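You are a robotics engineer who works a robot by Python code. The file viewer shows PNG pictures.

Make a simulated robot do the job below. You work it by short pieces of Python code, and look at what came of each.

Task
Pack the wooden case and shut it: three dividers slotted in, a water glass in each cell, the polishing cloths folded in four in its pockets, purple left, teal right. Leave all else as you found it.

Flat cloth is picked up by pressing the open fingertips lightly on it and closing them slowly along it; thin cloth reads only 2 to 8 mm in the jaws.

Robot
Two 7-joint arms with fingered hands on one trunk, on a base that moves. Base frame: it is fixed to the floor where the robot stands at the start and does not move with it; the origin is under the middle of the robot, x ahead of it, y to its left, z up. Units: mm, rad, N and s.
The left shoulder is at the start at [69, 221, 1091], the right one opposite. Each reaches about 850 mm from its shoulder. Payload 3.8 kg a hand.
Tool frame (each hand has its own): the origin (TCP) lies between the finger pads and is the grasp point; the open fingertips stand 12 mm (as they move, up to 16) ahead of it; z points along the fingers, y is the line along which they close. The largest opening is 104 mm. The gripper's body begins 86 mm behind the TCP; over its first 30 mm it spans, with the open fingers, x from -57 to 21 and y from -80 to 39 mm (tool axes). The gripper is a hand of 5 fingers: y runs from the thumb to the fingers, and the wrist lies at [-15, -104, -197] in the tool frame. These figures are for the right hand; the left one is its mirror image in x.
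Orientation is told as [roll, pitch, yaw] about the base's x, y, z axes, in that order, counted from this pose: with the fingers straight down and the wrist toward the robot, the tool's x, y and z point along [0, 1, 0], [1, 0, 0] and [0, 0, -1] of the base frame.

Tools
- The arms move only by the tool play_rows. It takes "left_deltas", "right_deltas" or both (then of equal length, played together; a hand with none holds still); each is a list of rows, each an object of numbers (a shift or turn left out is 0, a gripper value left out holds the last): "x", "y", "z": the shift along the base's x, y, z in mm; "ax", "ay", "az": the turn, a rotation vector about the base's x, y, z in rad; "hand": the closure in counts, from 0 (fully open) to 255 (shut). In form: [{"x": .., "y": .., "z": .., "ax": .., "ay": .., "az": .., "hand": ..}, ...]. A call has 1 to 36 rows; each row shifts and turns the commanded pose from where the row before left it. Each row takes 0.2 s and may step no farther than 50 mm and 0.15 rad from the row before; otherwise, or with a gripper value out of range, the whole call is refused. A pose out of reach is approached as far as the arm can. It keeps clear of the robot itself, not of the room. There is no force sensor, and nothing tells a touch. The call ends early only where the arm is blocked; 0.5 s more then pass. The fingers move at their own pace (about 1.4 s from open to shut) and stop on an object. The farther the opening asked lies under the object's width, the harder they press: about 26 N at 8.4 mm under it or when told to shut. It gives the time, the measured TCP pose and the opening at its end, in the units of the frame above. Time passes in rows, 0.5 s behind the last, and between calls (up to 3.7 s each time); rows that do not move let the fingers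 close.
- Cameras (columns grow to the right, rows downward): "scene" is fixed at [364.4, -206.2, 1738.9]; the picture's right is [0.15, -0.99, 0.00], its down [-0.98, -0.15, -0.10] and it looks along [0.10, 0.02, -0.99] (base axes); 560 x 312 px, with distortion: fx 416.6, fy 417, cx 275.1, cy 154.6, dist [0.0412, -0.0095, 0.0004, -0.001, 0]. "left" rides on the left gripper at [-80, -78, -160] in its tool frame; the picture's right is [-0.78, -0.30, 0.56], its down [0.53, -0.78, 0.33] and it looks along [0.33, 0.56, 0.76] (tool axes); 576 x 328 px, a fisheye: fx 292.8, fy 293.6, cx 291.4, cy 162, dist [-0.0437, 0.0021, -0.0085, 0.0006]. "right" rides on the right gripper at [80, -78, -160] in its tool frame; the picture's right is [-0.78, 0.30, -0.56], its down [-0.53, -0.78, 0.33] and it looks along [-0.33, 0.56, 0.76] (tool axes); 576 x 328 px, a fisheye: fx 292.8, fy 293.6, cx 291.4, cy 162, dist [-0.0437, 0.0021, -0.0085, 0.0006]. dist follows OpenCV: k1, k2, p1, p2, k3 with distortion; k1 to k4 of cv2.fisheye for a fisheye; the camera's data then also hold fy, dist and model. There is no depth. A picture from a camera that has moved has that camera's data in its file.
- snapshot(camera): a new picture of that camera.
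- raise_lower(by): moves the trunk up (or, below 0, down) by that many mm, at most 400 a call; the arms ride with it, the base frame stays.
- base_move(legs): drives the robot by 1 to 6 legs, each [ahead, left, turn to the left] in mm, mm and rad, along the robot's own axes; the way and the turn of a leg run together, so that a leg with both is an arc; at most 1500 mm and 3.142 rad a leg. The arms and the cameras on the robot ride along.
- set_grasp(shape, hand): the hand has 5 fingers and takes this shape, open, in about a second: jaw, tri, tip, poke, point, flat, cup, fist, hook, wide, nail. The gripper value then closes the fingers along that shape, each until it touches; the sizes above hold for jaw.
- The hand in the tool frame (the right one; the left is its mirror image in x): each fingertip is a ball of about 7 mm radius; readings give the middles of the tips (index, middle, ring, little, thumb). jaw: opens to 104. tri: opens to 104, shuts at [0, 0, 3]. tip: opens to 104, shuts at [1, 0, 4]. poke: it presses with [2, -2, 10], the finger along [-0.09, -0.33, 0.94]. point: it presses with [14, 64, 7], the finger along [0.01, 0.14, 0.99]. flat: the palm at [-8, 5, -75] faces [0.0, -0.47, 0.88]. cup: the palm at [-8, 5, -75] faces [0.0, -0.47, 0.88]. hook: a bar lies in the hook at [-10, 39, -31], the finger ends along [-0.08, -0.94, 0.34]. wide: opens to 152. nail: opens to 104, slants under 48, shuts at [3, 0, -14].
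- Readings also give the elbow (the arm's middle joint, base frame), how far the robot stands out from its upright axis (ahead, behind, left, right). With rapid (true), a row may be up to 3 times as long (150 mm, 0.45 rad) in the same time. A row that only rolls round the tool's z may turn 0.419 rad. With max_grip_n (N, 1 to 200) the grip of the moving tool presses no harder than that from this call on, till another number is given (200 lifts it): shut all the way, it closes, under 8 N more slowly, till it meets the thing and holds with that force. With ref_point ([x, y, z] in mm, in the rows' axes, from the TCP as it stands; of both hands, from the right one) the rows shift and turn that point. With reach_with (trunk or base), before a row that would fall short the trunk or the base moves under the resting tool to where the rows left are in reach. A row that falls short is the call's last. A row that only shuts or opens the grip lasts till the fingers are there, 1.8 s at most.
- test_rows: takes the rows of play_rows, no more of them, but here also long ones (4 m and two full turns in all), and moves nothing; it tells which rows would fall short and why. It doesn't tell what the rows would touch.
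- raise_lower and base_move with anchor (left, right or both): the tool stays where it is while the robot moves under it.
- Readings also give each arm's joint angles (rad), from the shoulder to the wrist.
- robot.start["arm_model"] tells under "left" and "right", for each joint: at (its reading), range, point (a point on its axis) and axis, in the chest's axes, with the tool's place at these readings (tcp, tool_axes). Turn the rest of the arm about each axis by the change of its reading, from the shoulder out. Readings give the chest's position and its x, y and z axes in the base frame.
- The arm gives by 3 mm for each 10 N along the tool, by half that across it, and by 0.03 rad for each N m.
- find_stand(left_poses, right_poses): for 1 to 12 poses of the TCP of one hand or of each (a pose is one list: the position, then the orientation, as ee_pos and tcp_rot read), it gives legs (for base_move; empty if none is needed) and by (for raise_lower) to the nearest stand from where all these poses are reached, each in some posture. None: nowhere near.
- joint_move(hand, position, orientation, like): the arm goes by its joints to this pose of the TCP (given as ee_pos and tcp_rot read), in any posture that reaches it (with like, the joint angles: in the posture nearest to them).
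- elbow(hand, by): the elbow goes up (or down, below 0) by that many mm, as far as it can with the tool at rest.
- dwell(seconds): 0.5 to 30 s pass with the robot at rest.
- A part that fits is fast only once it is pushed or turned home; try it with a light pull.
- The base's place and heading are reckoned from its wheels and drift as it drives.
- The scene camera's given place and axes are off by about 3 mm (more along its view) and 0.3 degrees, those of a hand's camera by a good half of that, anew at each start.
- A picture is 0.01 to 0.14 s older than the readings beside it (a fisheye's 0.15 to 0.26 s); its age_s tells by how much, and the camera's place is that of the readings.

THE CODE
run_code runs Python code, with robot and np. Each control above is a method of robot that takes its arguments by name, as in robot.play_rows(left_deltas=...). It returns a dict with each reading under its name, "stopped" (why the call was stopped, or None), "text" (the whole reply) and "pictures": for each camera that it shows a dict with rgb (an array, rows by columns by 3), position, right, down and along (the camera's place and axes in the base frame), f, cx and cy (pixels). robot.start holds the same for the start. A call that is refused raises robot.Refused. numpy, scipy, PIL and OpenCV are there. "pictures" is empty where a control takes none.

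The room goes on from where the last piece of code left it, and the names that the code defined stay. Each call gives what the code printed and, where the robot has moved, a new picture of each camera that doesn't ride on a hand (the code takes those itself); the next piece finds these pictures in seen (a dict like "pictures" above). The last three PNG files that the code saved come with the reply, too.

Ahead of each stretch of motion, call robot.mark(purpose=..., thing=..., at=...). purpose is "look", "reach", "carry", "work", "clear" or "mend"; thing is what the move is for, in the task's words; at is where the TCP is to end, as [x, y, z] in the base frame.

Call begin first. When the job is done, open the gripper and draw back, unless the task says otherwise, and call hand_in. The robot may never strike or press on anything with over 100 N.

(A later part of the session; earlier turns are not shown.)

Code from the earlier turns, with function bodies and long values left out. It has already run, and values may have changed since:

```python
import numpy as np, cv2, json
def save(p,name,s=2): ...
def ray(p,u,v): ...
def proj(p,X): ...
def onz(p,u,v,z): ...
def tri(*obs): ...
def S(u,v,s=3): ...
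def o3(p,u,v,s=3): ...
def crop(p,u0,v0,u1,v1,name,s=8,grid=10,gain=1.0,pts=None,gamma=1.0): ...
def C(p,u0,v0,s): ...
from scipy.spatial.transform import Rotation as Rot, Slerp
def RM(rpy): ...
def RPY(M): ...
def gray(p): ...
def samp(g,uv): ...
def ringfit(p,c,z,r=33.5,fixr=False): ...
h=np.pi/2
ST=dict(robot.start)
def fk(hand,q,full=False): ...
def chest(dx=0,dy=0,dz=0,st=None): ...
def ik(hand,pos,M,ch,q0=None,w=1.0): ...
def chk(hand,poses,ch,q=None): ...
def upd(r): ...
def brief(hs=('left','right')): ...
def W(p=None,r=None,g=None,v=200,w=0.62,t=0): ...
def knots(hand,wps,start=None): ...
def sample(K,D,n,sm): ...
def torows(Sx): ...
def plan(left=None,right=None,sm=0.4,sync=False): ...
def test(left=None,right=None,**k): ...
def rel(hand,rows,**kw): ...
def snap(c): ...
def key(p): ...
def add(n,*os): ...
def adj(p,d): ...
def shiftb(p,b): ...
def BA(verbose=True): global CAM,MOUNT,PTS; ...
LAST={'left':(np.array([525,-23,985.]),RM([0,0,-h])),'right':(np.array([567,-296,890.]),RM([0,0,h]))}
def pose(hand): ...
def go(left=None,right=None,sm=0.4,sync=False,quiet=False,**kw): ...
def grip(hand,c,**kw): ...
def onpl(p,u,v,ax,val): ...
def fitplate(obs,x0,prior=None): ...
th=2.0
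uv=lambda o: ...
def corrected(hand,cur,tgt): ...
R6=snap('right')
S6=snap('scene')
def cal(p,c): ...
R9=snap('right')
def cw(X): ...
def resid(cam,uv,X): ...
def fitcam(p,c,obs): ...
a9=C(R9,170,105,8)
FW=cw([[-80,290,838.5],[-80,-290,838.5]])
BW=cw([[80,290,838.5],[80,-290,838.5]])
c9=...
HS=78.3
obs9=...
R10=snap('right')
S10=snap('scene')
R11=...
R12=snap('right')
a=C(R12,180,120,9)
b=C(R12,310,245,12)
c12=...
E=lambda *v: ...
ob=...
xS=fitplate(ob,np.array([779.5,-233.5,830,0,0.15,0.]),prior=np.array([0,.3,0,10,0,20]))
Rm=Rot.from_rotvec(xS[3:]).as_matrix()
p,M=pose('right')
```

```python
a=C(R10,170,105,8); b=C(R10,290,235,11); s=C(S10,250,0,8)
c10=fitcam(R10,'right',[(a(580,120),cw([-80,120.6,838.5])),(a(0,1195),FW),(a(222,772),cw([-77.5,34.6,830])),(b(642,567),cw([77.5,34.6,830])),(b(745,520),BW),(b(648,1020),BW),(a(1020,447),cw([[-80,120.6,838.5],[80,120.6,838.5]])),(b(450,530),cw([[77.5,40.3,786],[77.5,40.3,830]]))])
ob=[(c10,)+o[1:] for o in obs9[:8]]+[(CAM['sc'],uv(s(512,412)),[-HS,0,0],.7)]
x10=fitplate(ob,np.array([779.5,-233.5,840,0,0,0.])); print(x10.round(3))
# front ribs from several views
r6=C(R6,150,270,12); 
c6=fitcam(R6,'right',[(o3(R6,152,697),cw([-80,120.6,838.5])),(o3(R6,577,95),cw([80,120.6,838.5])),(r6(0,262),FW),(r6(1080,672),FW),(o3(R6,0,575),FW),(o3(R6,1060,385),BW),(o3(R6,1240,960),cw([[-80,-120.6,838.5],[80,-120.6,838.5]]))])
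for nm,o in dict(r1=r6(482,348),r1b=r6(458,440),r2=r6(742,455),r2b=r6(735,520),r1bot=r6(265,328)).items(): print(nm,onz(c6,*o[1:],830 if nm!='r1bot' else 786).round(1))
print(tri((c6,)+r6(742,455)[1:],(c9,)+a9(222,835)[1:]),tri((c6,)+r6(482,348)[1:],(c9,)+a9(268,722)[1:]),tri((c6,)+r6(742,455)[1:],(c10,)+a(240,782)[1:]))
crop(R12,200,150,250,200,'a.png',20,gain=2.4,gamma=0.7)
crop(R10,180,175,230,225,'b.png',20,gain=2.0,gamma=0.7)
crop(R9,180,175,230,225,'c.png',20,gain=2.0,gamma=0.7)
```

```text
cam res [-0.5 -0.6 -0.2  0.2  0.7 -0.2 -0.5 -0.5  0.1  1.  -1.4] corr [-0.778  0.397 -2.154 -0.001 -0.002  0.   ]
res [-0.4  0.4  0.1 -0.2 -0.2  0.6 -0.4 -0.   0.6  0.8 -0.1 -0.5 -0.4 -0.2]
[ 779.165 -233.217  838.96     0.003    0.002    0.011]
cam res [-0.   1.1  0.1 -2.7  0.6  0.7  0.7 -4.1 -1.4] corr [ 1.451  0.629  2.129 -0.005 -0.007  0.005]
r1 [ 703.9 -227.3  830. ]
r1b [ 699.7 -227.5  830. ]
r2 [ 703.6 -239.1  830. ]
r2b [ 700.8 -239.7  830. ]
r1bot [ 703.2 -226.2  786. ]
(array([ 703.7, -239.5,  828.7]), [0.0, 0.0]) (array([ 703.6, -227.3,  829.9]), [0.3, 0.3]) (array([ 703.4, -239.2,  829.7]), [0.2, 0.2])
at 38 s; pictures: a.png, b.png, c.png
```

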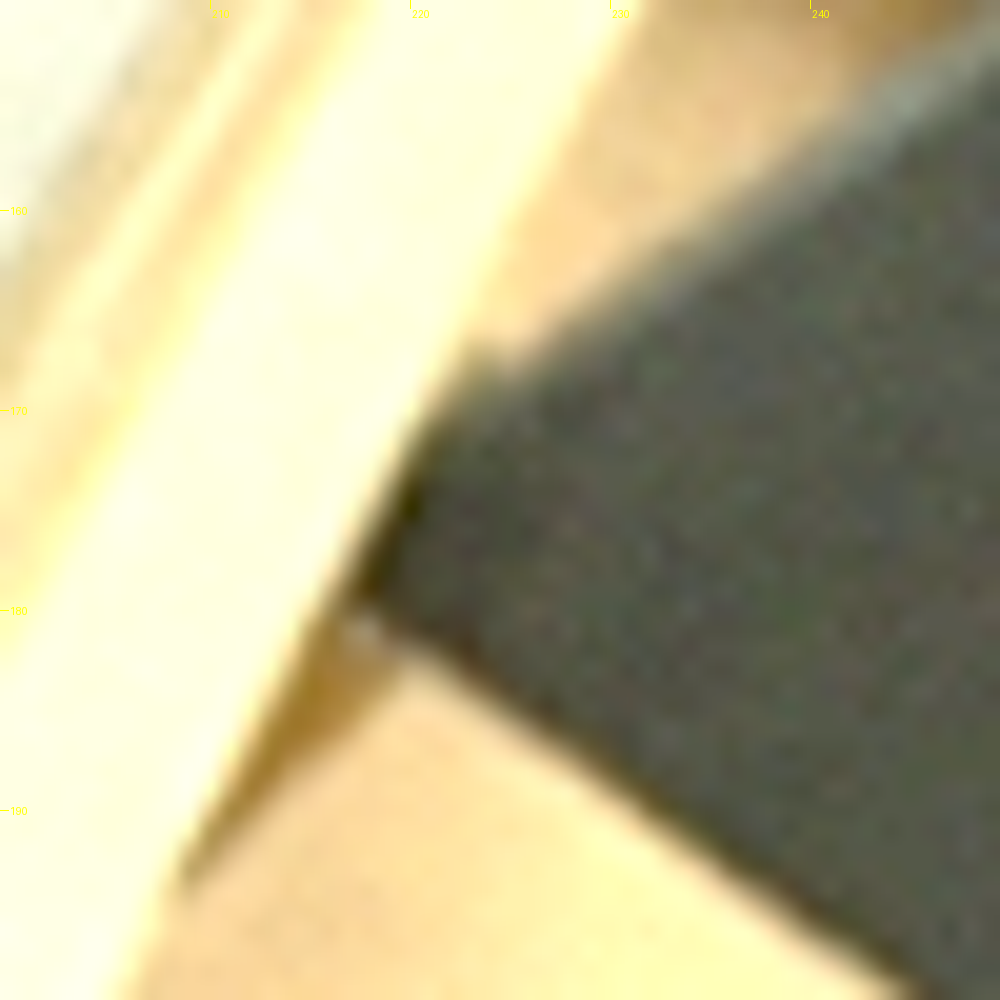

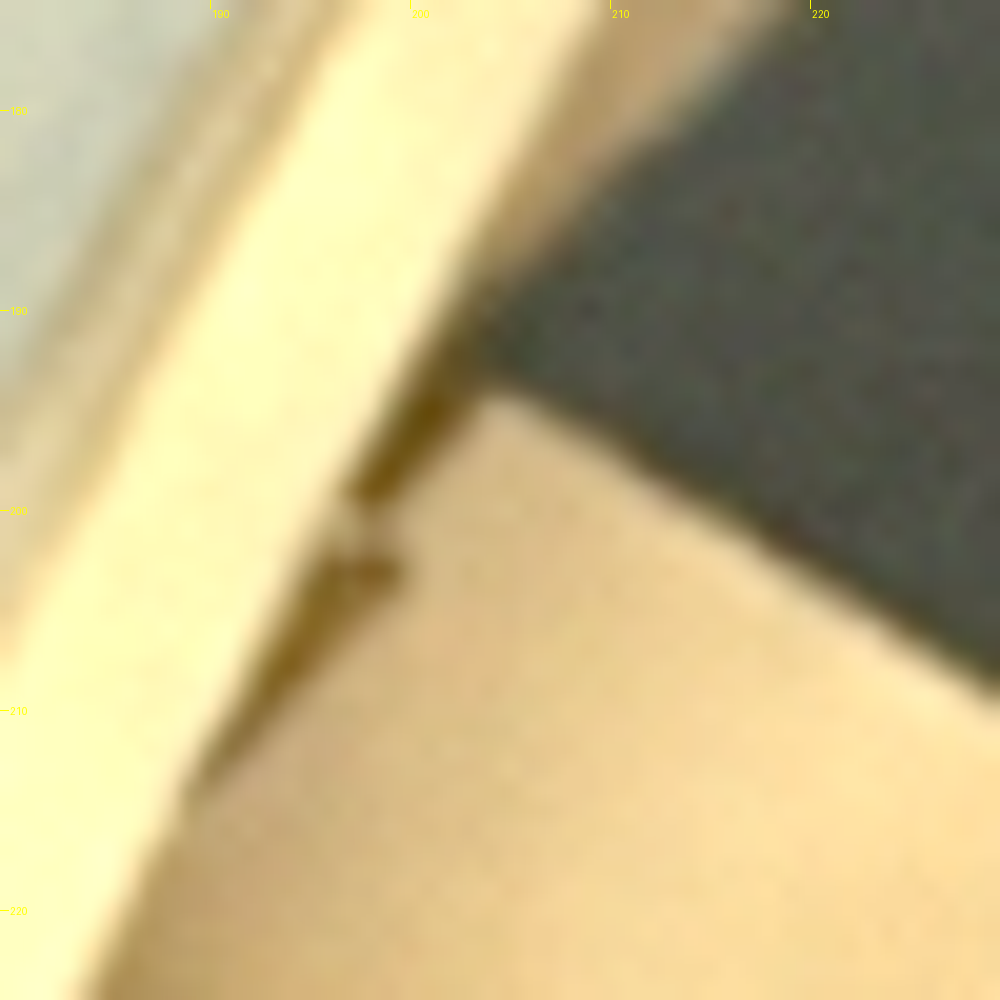

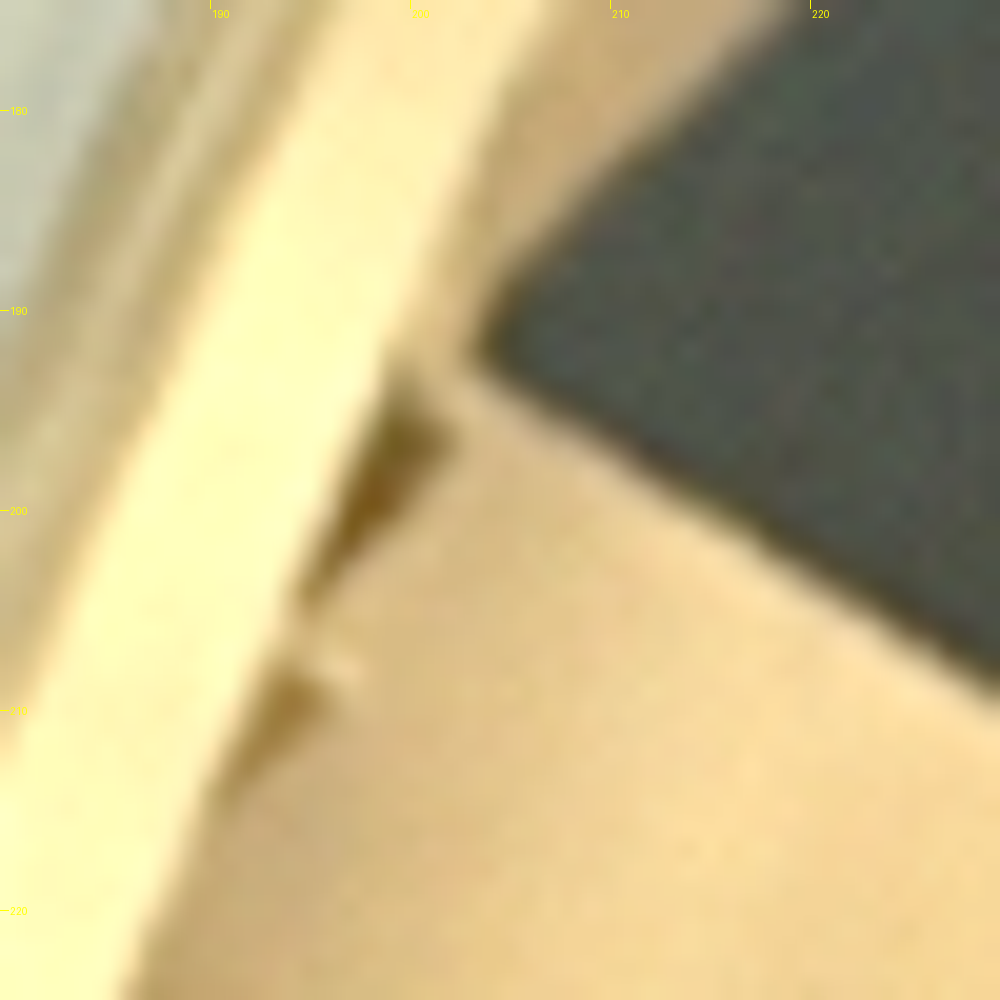

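```python
p1,M1=corrected('right',xS,[779.3,-233.0,833,0,0,0.004]); print(p1,RPY(M1))
go(right=[W(p1,M1,v=15,w=0.15)])
R13=snap('right'); S13=snap('scene')
crop(R13,180,120,340,260,'a.png',9,gain=2.4,gamma=0.75)
crop(R13,310,245,410,328,'b.png',12,gain=3.2,gamma=0.75)
crop(S13,290,10,370,65,'c.png',16,gain=1.8)
```

```text
[ 752.51235908 -231.99463681  845.45090654] [-0.10588777 -0.15845333  1.61670129]
right [753.5, -231.8, 845.3] [-0.105, -0.158, 1.613] w 0.0 q [1.28, 0.22, -0.91, 1.13, 1.49, -1.24, -1.01] el [486.0, -546.6, 968.7]
t 39.8 stopped None chest [181.5, -282.8, 1099.0]
at 40 s; pictures: scene, a.png, b.png, c.png
```

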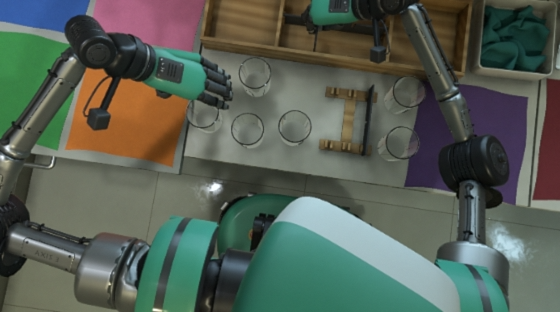

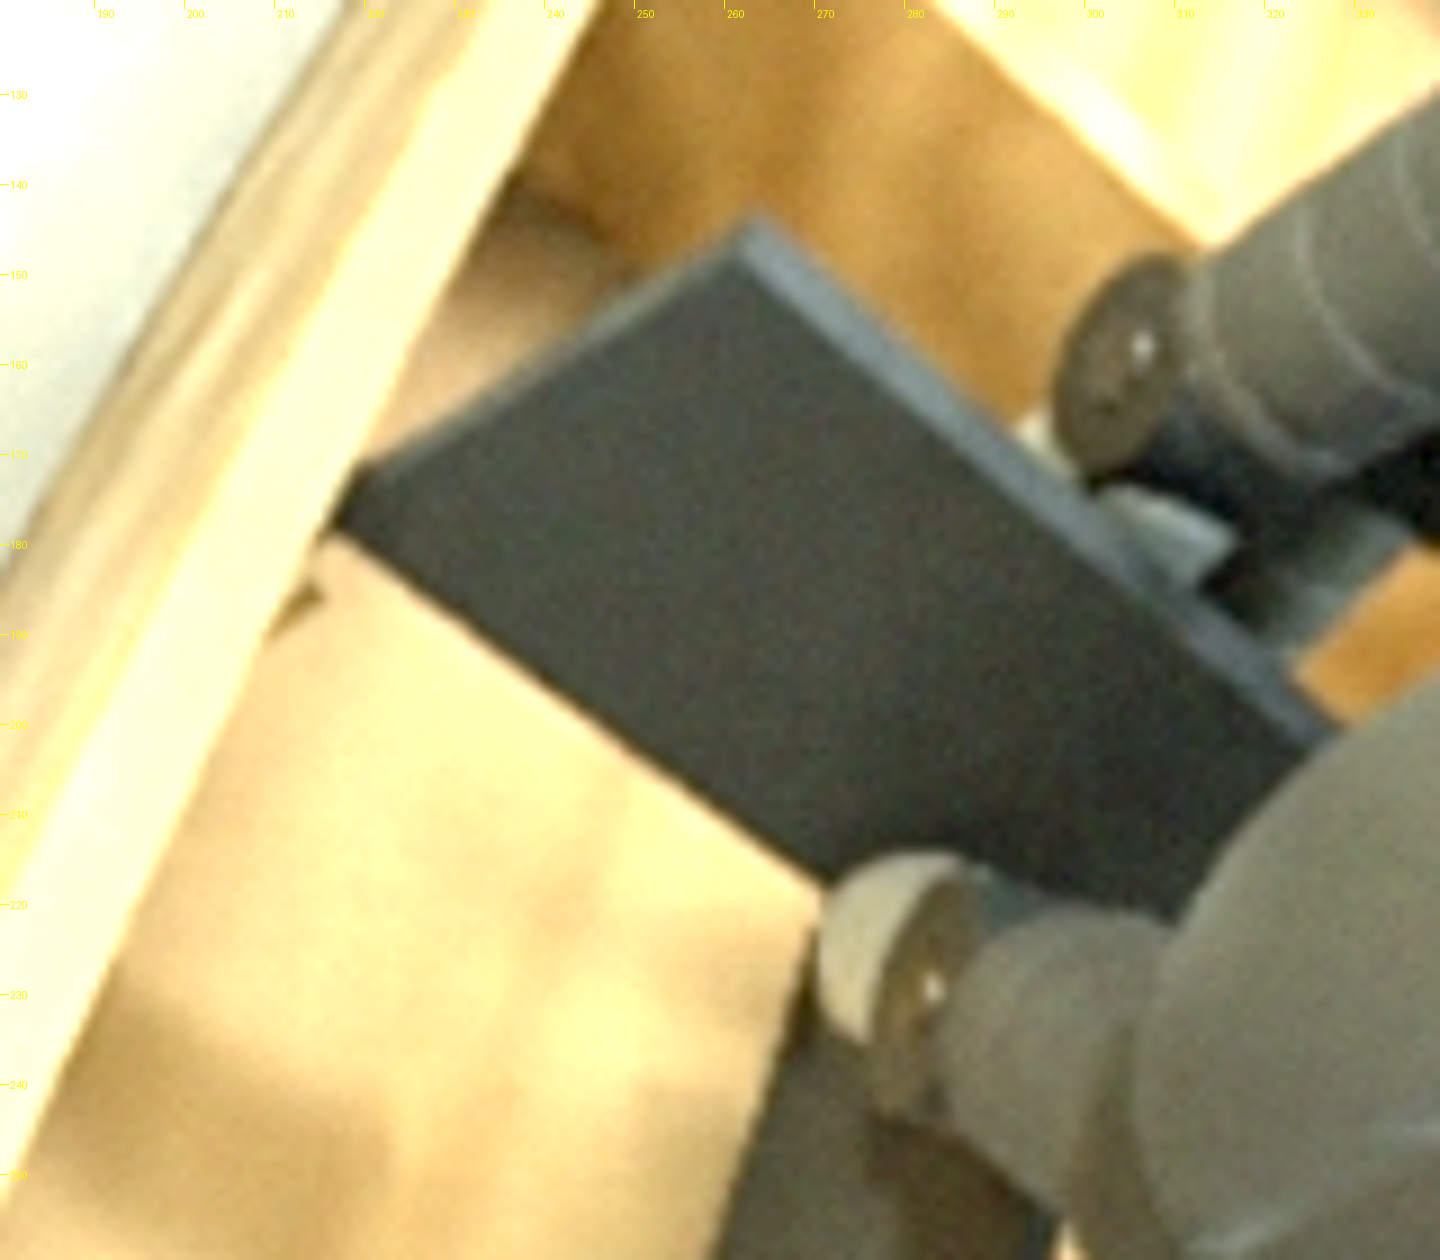

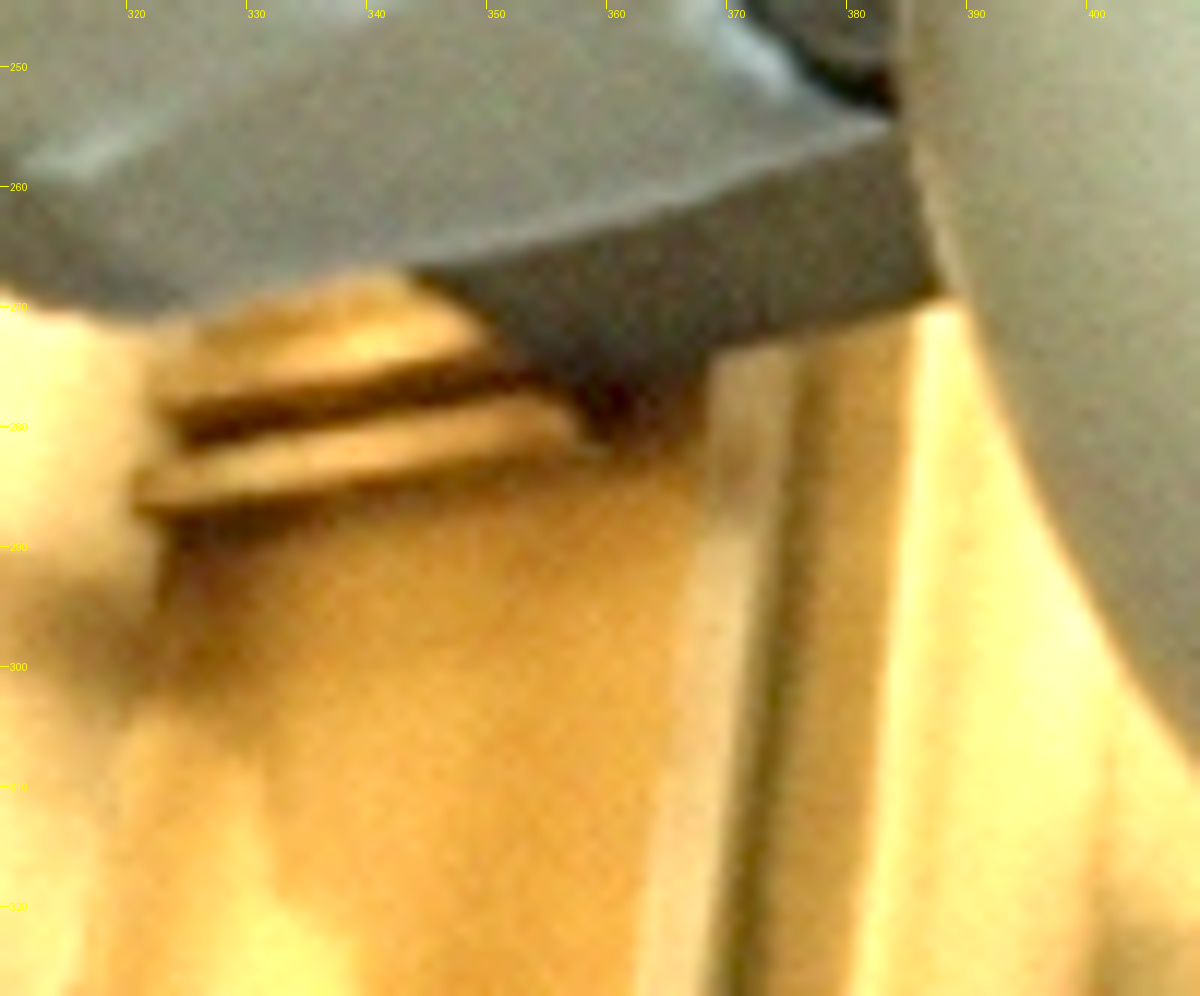

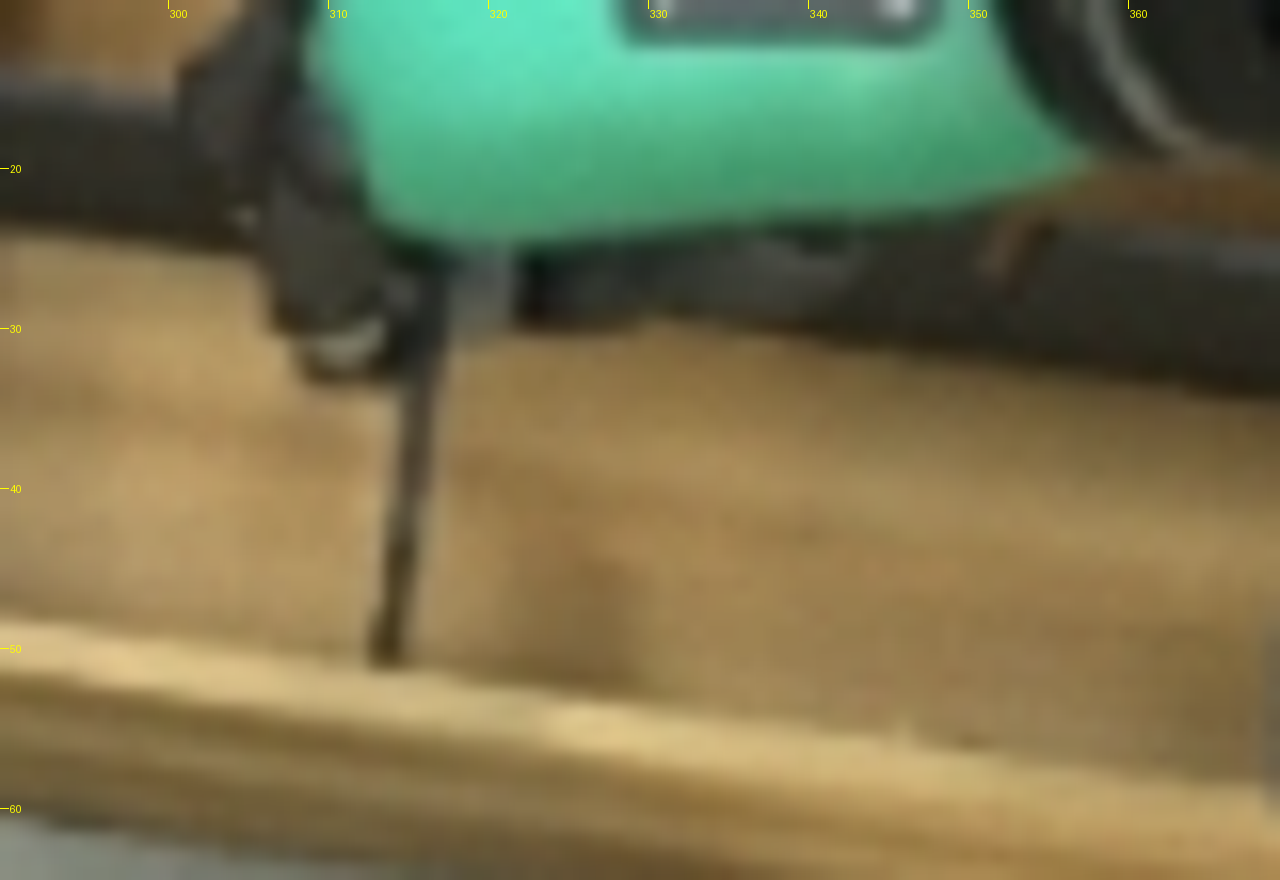

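```python
a=C(R13,180,120,9); b=C(R13,310,245,12); s=C(S13,290,10,16)
c13=fitcam(R13,'right',[(a(0,1205),FW),(a(600,0),FW),(a(1205,245),cw([[-80,120.6,838.5],[80,120.6,838.5]])),(a(935,0),cw([[-80,120.6,838.5],[80,120.6,838.5]])),(b(350,402),cw([[76,40.7,786],[76,40.7,830]])),(b(590,450),cw([[70,34.8,830],[85,34.8,830]])),(a(318,580),cw([[-85,34.8,830],[-70,34.8,830]])),(b(710,360),BW),(b(637,990),BW)])
ob=[(c13,uv(a(738,258)),[-HS,-th,45],1),(c13,uv(a(757,212)),[-HS,th,45],1),(c13,uv(a(335,530)),E([-HS,-th,0],[HS,-th,0]),1),(c13,uv(a(822,892)),E([-HS,-th,0],[HS,-th,0]),1),(c13,uv(a(1345,718)),E([-HS,th,45],[HS,th,45]),1),
(c13,uv(a(385,460)),E([-HS,th,0],[-HS,th,45]),1),(c13,uv(b(410,272)),E([-HS,-th,0],[HS,-th,0]),1),(c13,uv(b(520,348)),E([-HS,-th,0],[HS,-th,0]),1),(c13,uv(b(940,298)),E([HS,-th,0],[HS,-th,45]),1),(c13,uv(b(715,352)),E([HS,-th,0],[HS,-th,45]),1),
(CAM['sc'],uv(s(388,650)),E([-HS,0,0],[-HS,0,45]),2),(CAM['sc'],uv(s(425,350)),E([-HS,0,45],[HS,0,45]),2)]
xS=fitplate(ob,np.array([779.5,-233.5,830,0,0.05,0.])); print(xS.round(3))
Rm=Rot.from_rotvec(xS[3:]).as_matrix()
for X in ([-HS,0,0],[HS,0,0],[-HS,0,45],[HS,0,45],[0,0,0]): print(X,(Rm@X+xS[:3]).round(1))
p,M=pose('right')
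for t in ST['right_fingertips']: print('tip in plate',(Rm.T@(p+M@t-xS[:3])).round(1),(p+M@t).round(1))
s6=C(S6,250,0,8); print('scene: long slots',onz(CAM['sc'],*s6(541,150)[1:],831),onz(CAM['sc'],*s(1025,222)[1:],831))
```

```text
cam res [-0.   0.1  0.3  0.2 -0.4  1.1 -1.2  0.3 -0.7] corr [-1.844  2.294 -0.997 -0.001 -0.002 -0.004]
res [ 0.1  0.1  0.1 -0.  -0.4  0.1  0.   0.3 -0.2  0.3 -0.2  0.1  0.3 -0.1]
[ 778.713 -233.179  830.59    -0.021    0.041    0.03 ]
[-78.3, 0, 0] [ 700.5 -235.5  833.9]
[78.3, 0, 0] [ 856.9 -230.9  827.3]
[-78.3, 0, 45] [ 702.4 -234.5  878.8]
[78.3, 0, 45] [ 858.8 -229.9  872.3]
[0, 0, 0] [ 778.7 -233.2  830.6]
tip in plate [-35.3   7.8   9.1] [ 743.6 -226.3  841. ]
tip in plate [-17.6   7.4  12.1] [ 761.4 -226.   843.2]
tip in plate [-11.3 -14.7  81. ] [ 771.2 -246.4  912.2]
tip in plate [ -0.1 -16.   87.5] [ 782.7 -247.2  918.4]
tip in plate [-25.6  -6.3  10.7] [ 753.7 -240.   842.5]
scene: long slots [ 779.81669602 -232.978703    831.        ] [ 779.80635776 -315.77064586  831.        ]
at 40 s; pictures: none, as the robot has not moved
```

```python
p1,M1=corrected('right',xS,[779.3,-233.0,831,0,0,0.004]); print(p1,RPY(M1))
go(right=[W(p1,M1,v=10,w=0.1),W(p1+[0,0,-14],v=15)])
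print(LAST['right'][0])
R14=snap('right'); S14=snap('scene')
crop(R14,180,120,340,260,'a.png',9,gain=2.4,gamma=0.75)
crop(R14,310,245,410,328,'b.png',12,gain=3.2,gamma=0.75)
crop(S14,290,10,370,65,'c.png',16,gain=1.8)
```

```text
[ 752.94118166 -231.36588077  844.75114287] [-0.14826877 -0.17835108  1.5963469 ]
right [752.1, -231.9, 828.1] [-0.148, -0.173, 1.601] w 0.0 q [1.23, 0.25, -0.91, 1.19, 1.47, -1.18, -1.02] el [474.4, -553.5, 957.7]
t 42.0 stopped None chest [181.4, -282.6, 1099.0]
[ 752.94118166 -231.36588077  830.75114287]
at 42 s; pictures: scene, a.png, b.png, c.png
```

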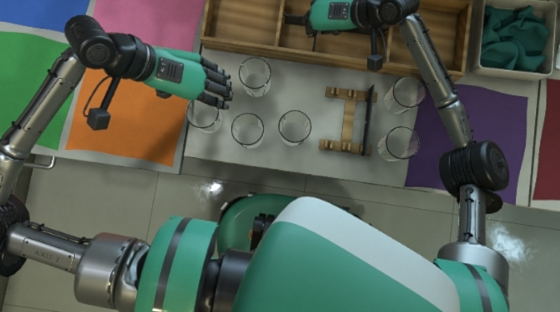

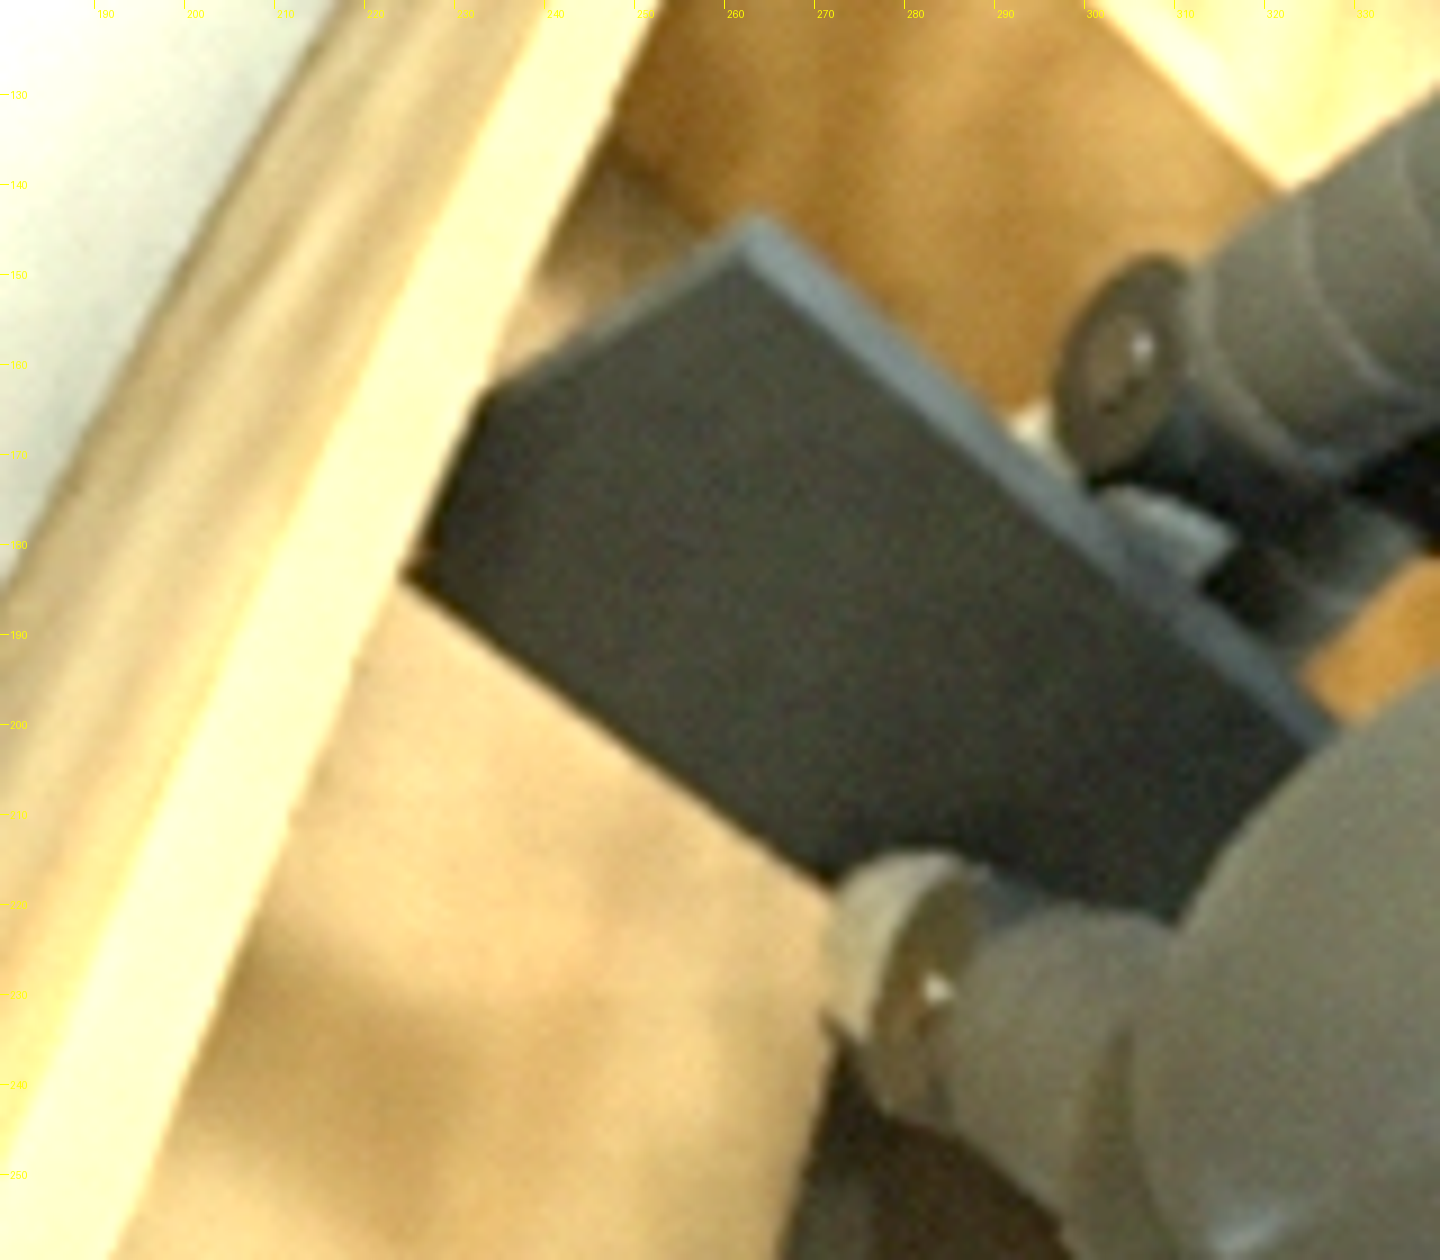

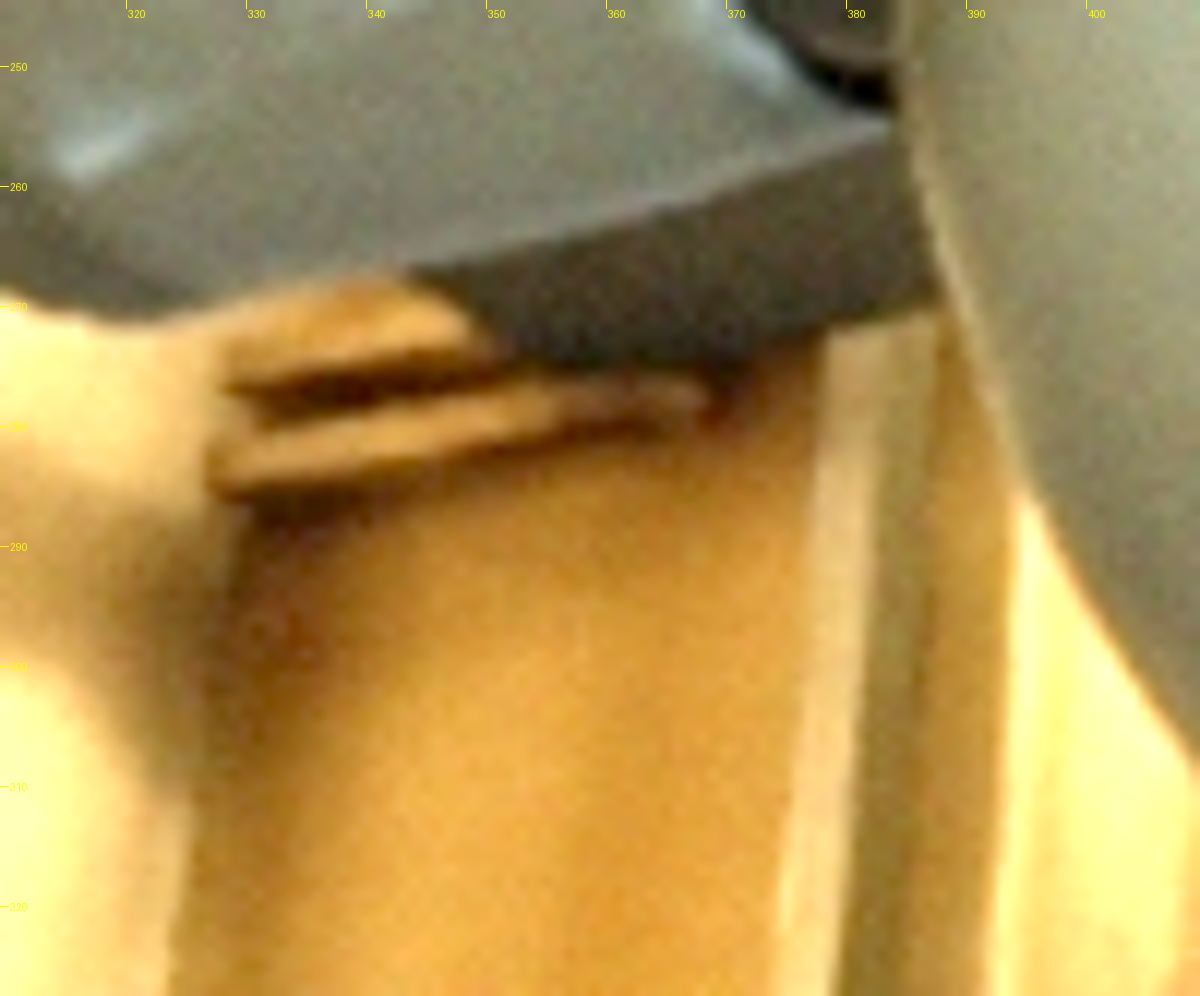

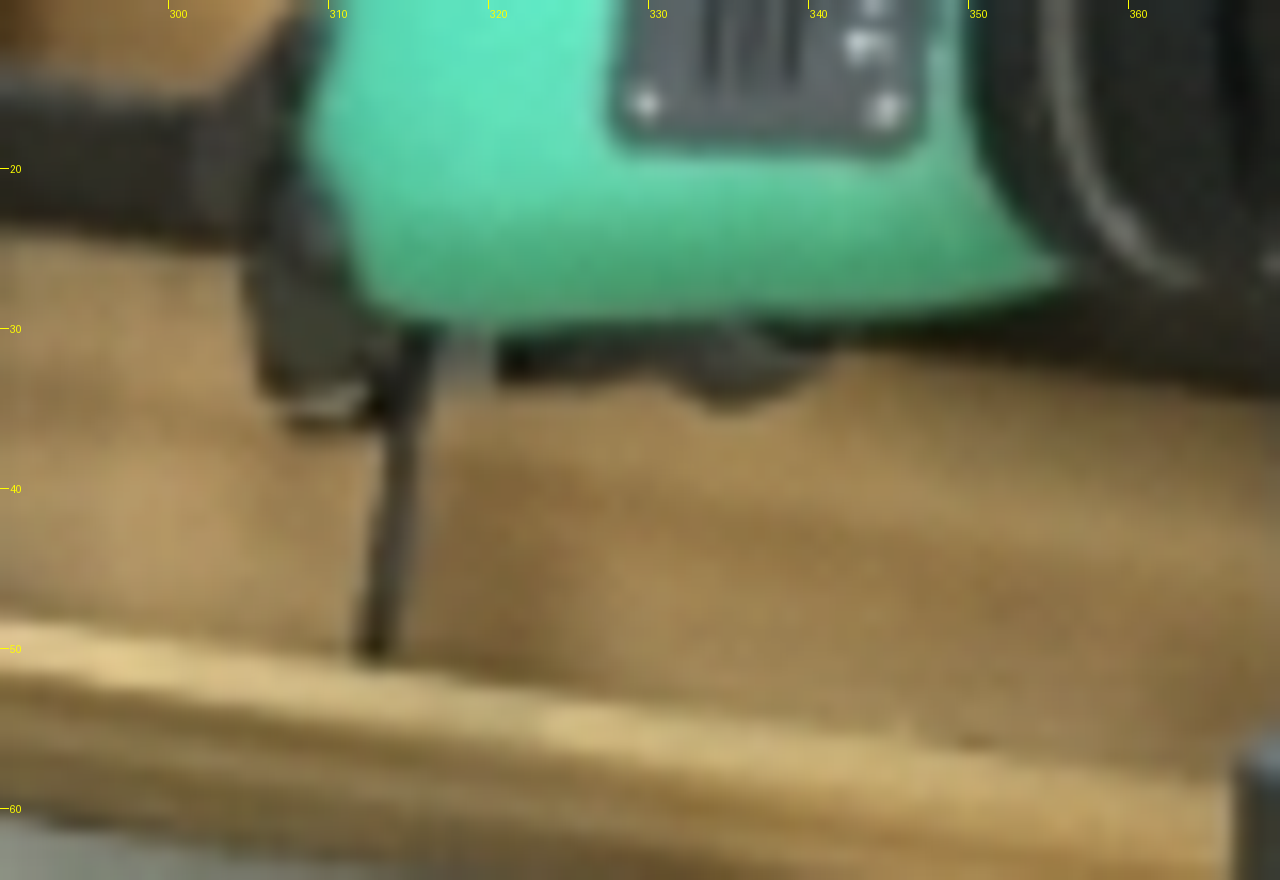

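```python
robot.mark(purpose='carry',thing='short divider',at=[752.5,-231.5,799])
def lower(hand,steps,tol=3.5,v=20):
    for dz in steps:
        p,M=LAST[hand]; n=max(1,int(np.ceil(dz/v/0.2)))
        r=upd(robot.play_rows(**{hand+'_deltas':[{'z':-dz/n}]*n})); LAST[hand]=(p-[0,0,dz],M)
        lag=ST[hand+'_ee_pos'][2]-LAST[hand][0][2]; print(ST[hand+'_ee_pos'],ST[hand+'_tcp_rot'],'lag',round(lag,1),r['stopped'])
        if lag>tol or r['stopped']: return False
    return True
ok=lower('right',[14,17],tol=2.5)
R15=snap('right'); S15=snap('scene'); save(R15,'a.png',3)
crop(R15,310,245,410,328,'b.png',12,gain=3.2,gamma=0.75)
```

```text
[752.0, -232.1, 815.3] [-0.147, -0.177, 1.604] lag -1.5 None
[751.7, -231.0, 800.1] [-0.149, -0.177, 1.604] lag 0.3 None
at 45 s; pictures: scene, a.png, b.png
```

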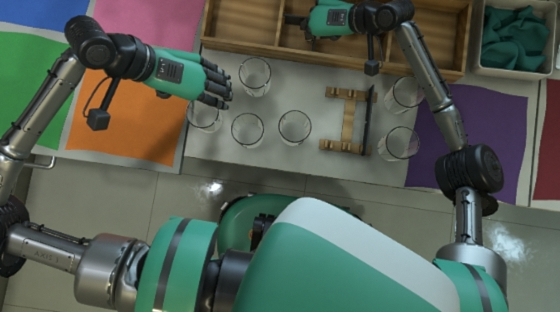

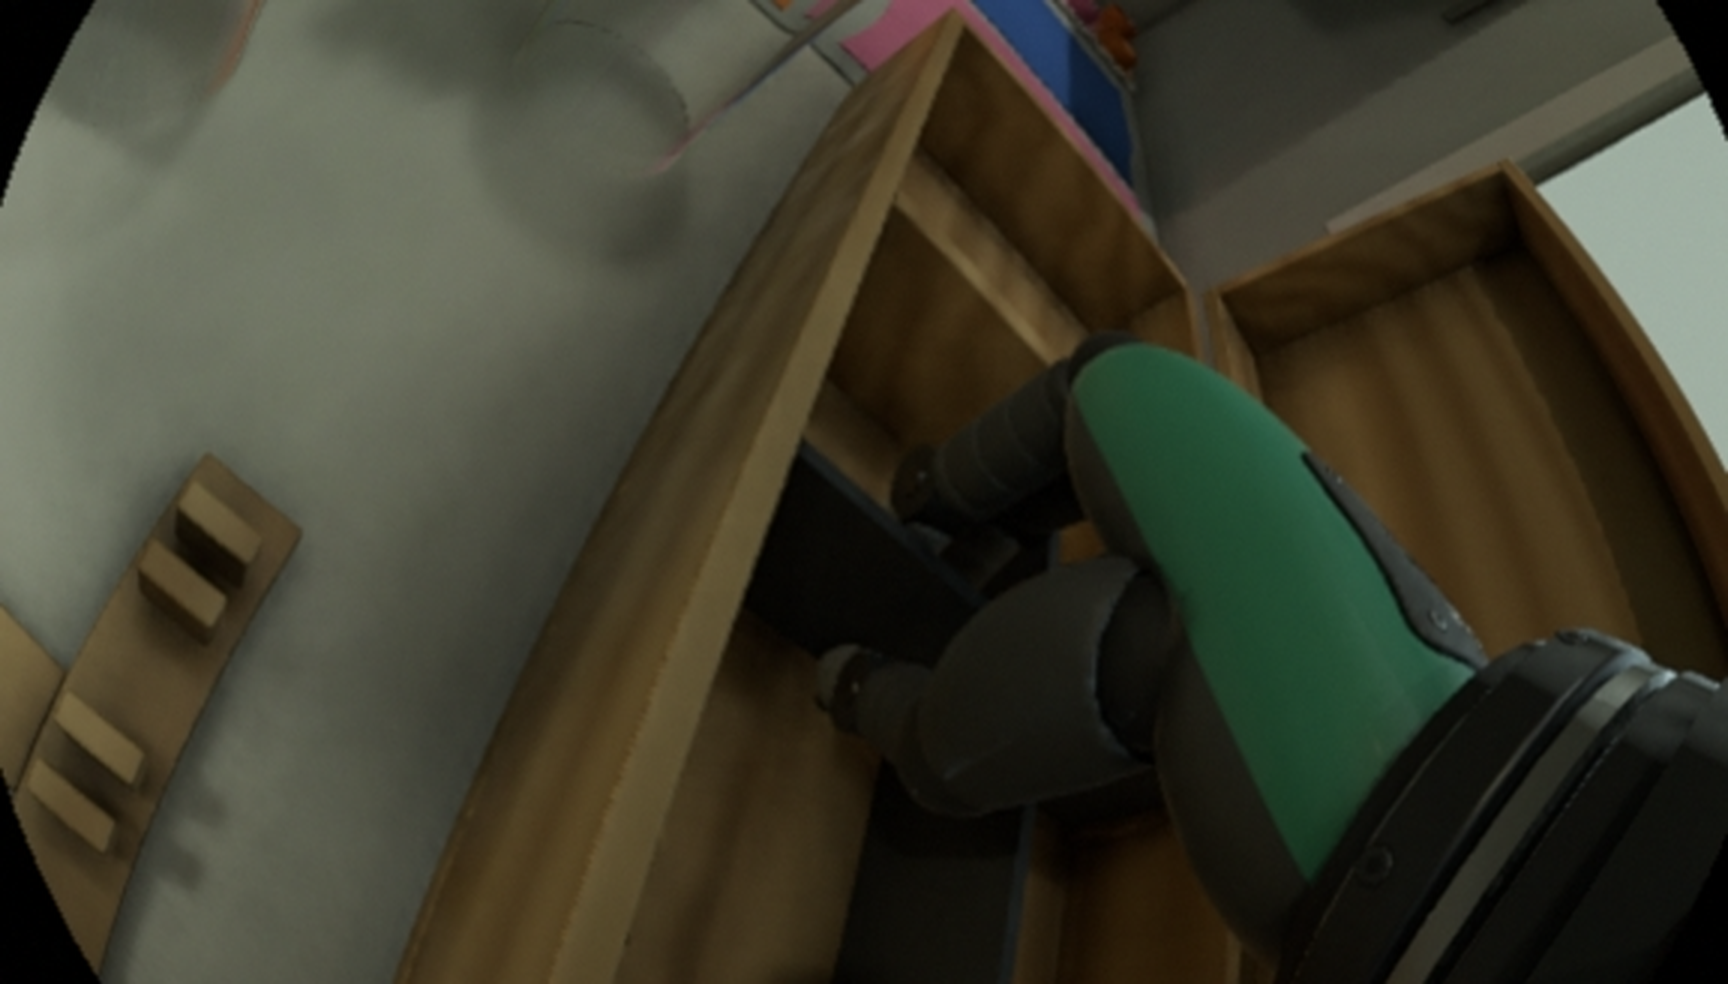

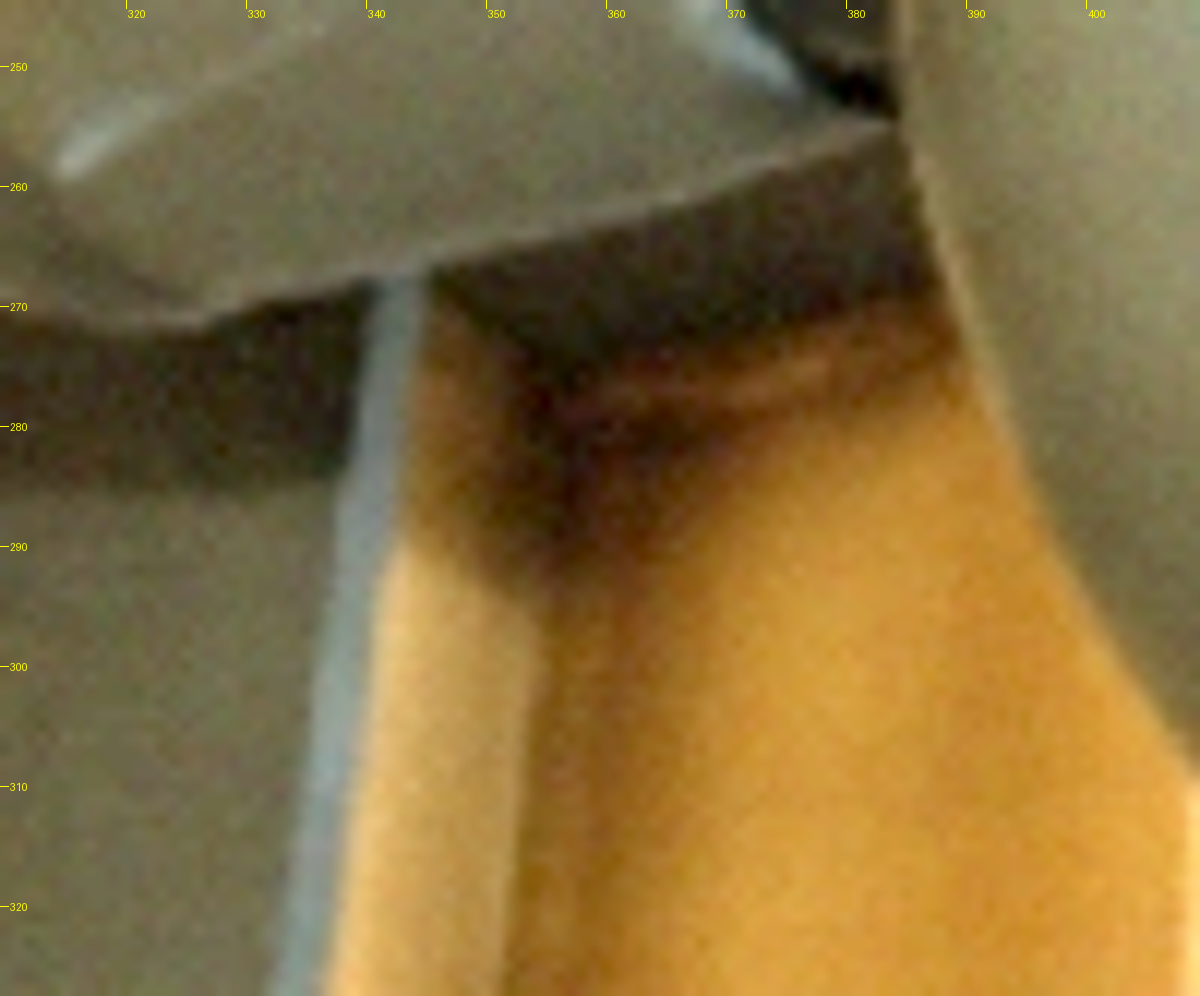

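```python
robot.mark(purpose='work',thing='short divider',at=[752,-231.5,799])
lower('right',[3],v=10)
crop(S15,310,70,430,175,'a.png',10,gain=1.5)
```

```text
[751.7, -230.9, 800.1] [-0.151, -0.175, 1.604] lag 3.3 None
at 45 s; pictures: scene, a.png
```

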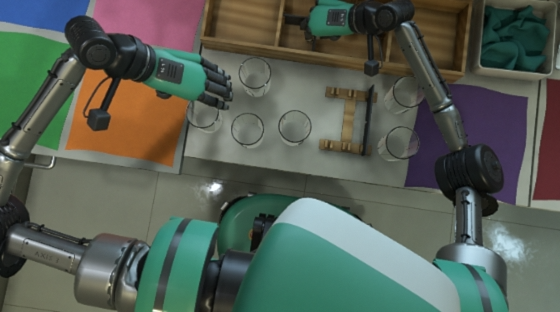

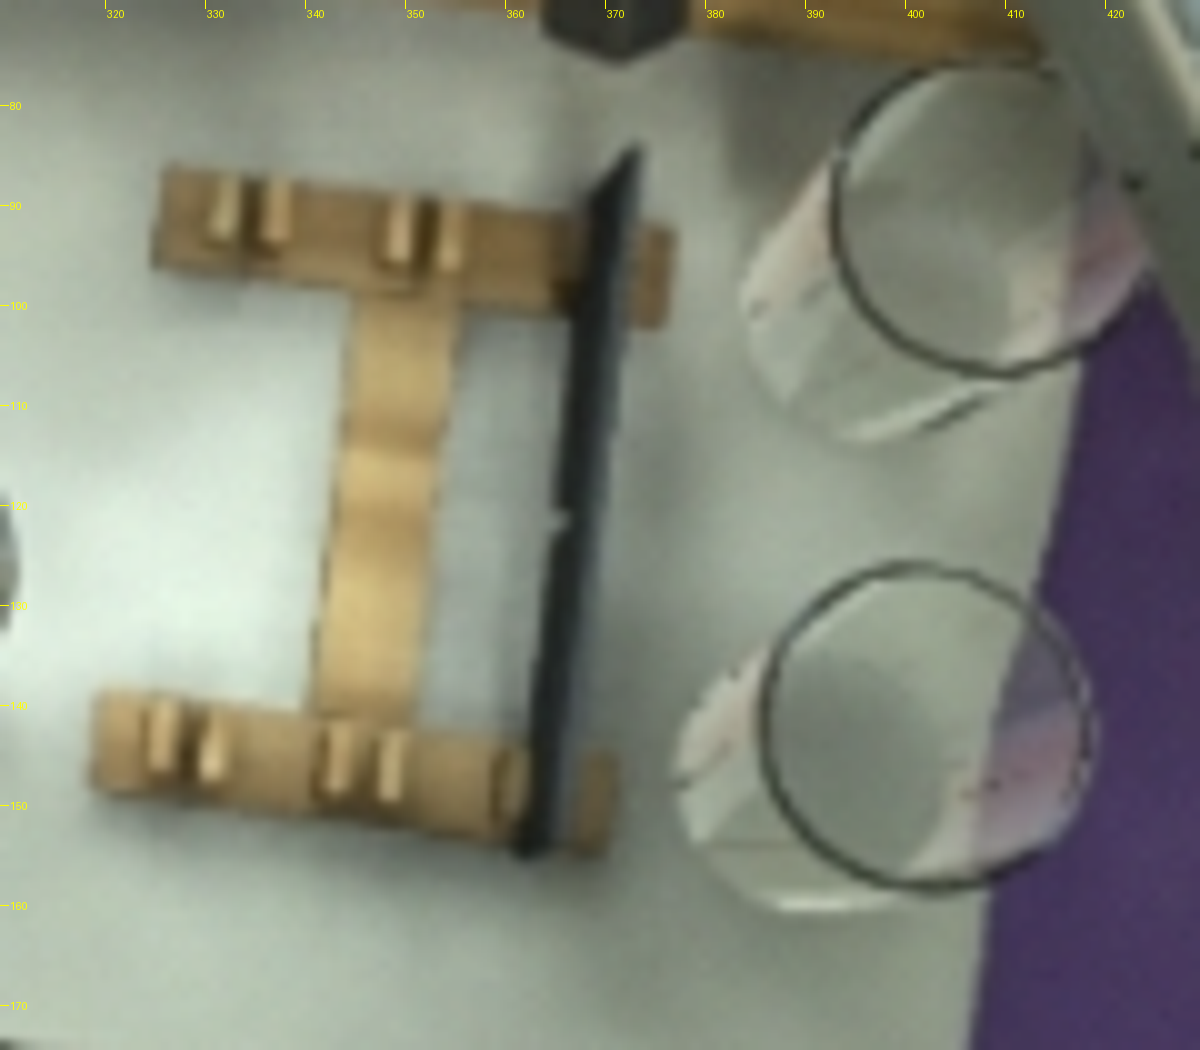

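```python
robot.mark(purpose='clear',thing='short divider',at=[752,-232,850])
rel('right',[{'z':3,'hand':215},{'z':2},{'z':2}]); LAST['right']=None
robot.mark(purpose='reach',thing='last short divider',at=[599.5,-378.8,817])
rD2=[-0.3,-0.07,h+0.02]
go(right=[W([751,-232,850],v=90),W([740,-240,895],v=150),W([610,-372,895],rD2),W([599.5,-378.8,880],v=120),W([599.5,-378.8,848],v=80)])
R16=snap('right'); S16=snap('scene'); save(R16,'a.png',3); crop(S16,250,0,440,175,'b.png',7,gain=1.4)
```

```text
right [752.6, -229.9, 803.4] [-0.147, -0.174, 1.605] w 19.1 q [1.19, 0.24, -0.91, 1.15, 1.46, -1.15, -1.07] el [470.4, -549.9, 946.3]
t 46.2 stopped None chest [180.5, -282.1, 1099.0]
right [599.4, -379.8, 846.0] [-0.298, -0.074, 1.586] w 16.7 q [0.86, 1.0, -0.75, 2.17, 1.44, -1.07, -0.79] el [344.1, -738.9, 968.3]
t 49.5 stopped None chest [181.1, -281.8, 1098.5]
at 50 s; pictures: scene, a.png, b.png
```

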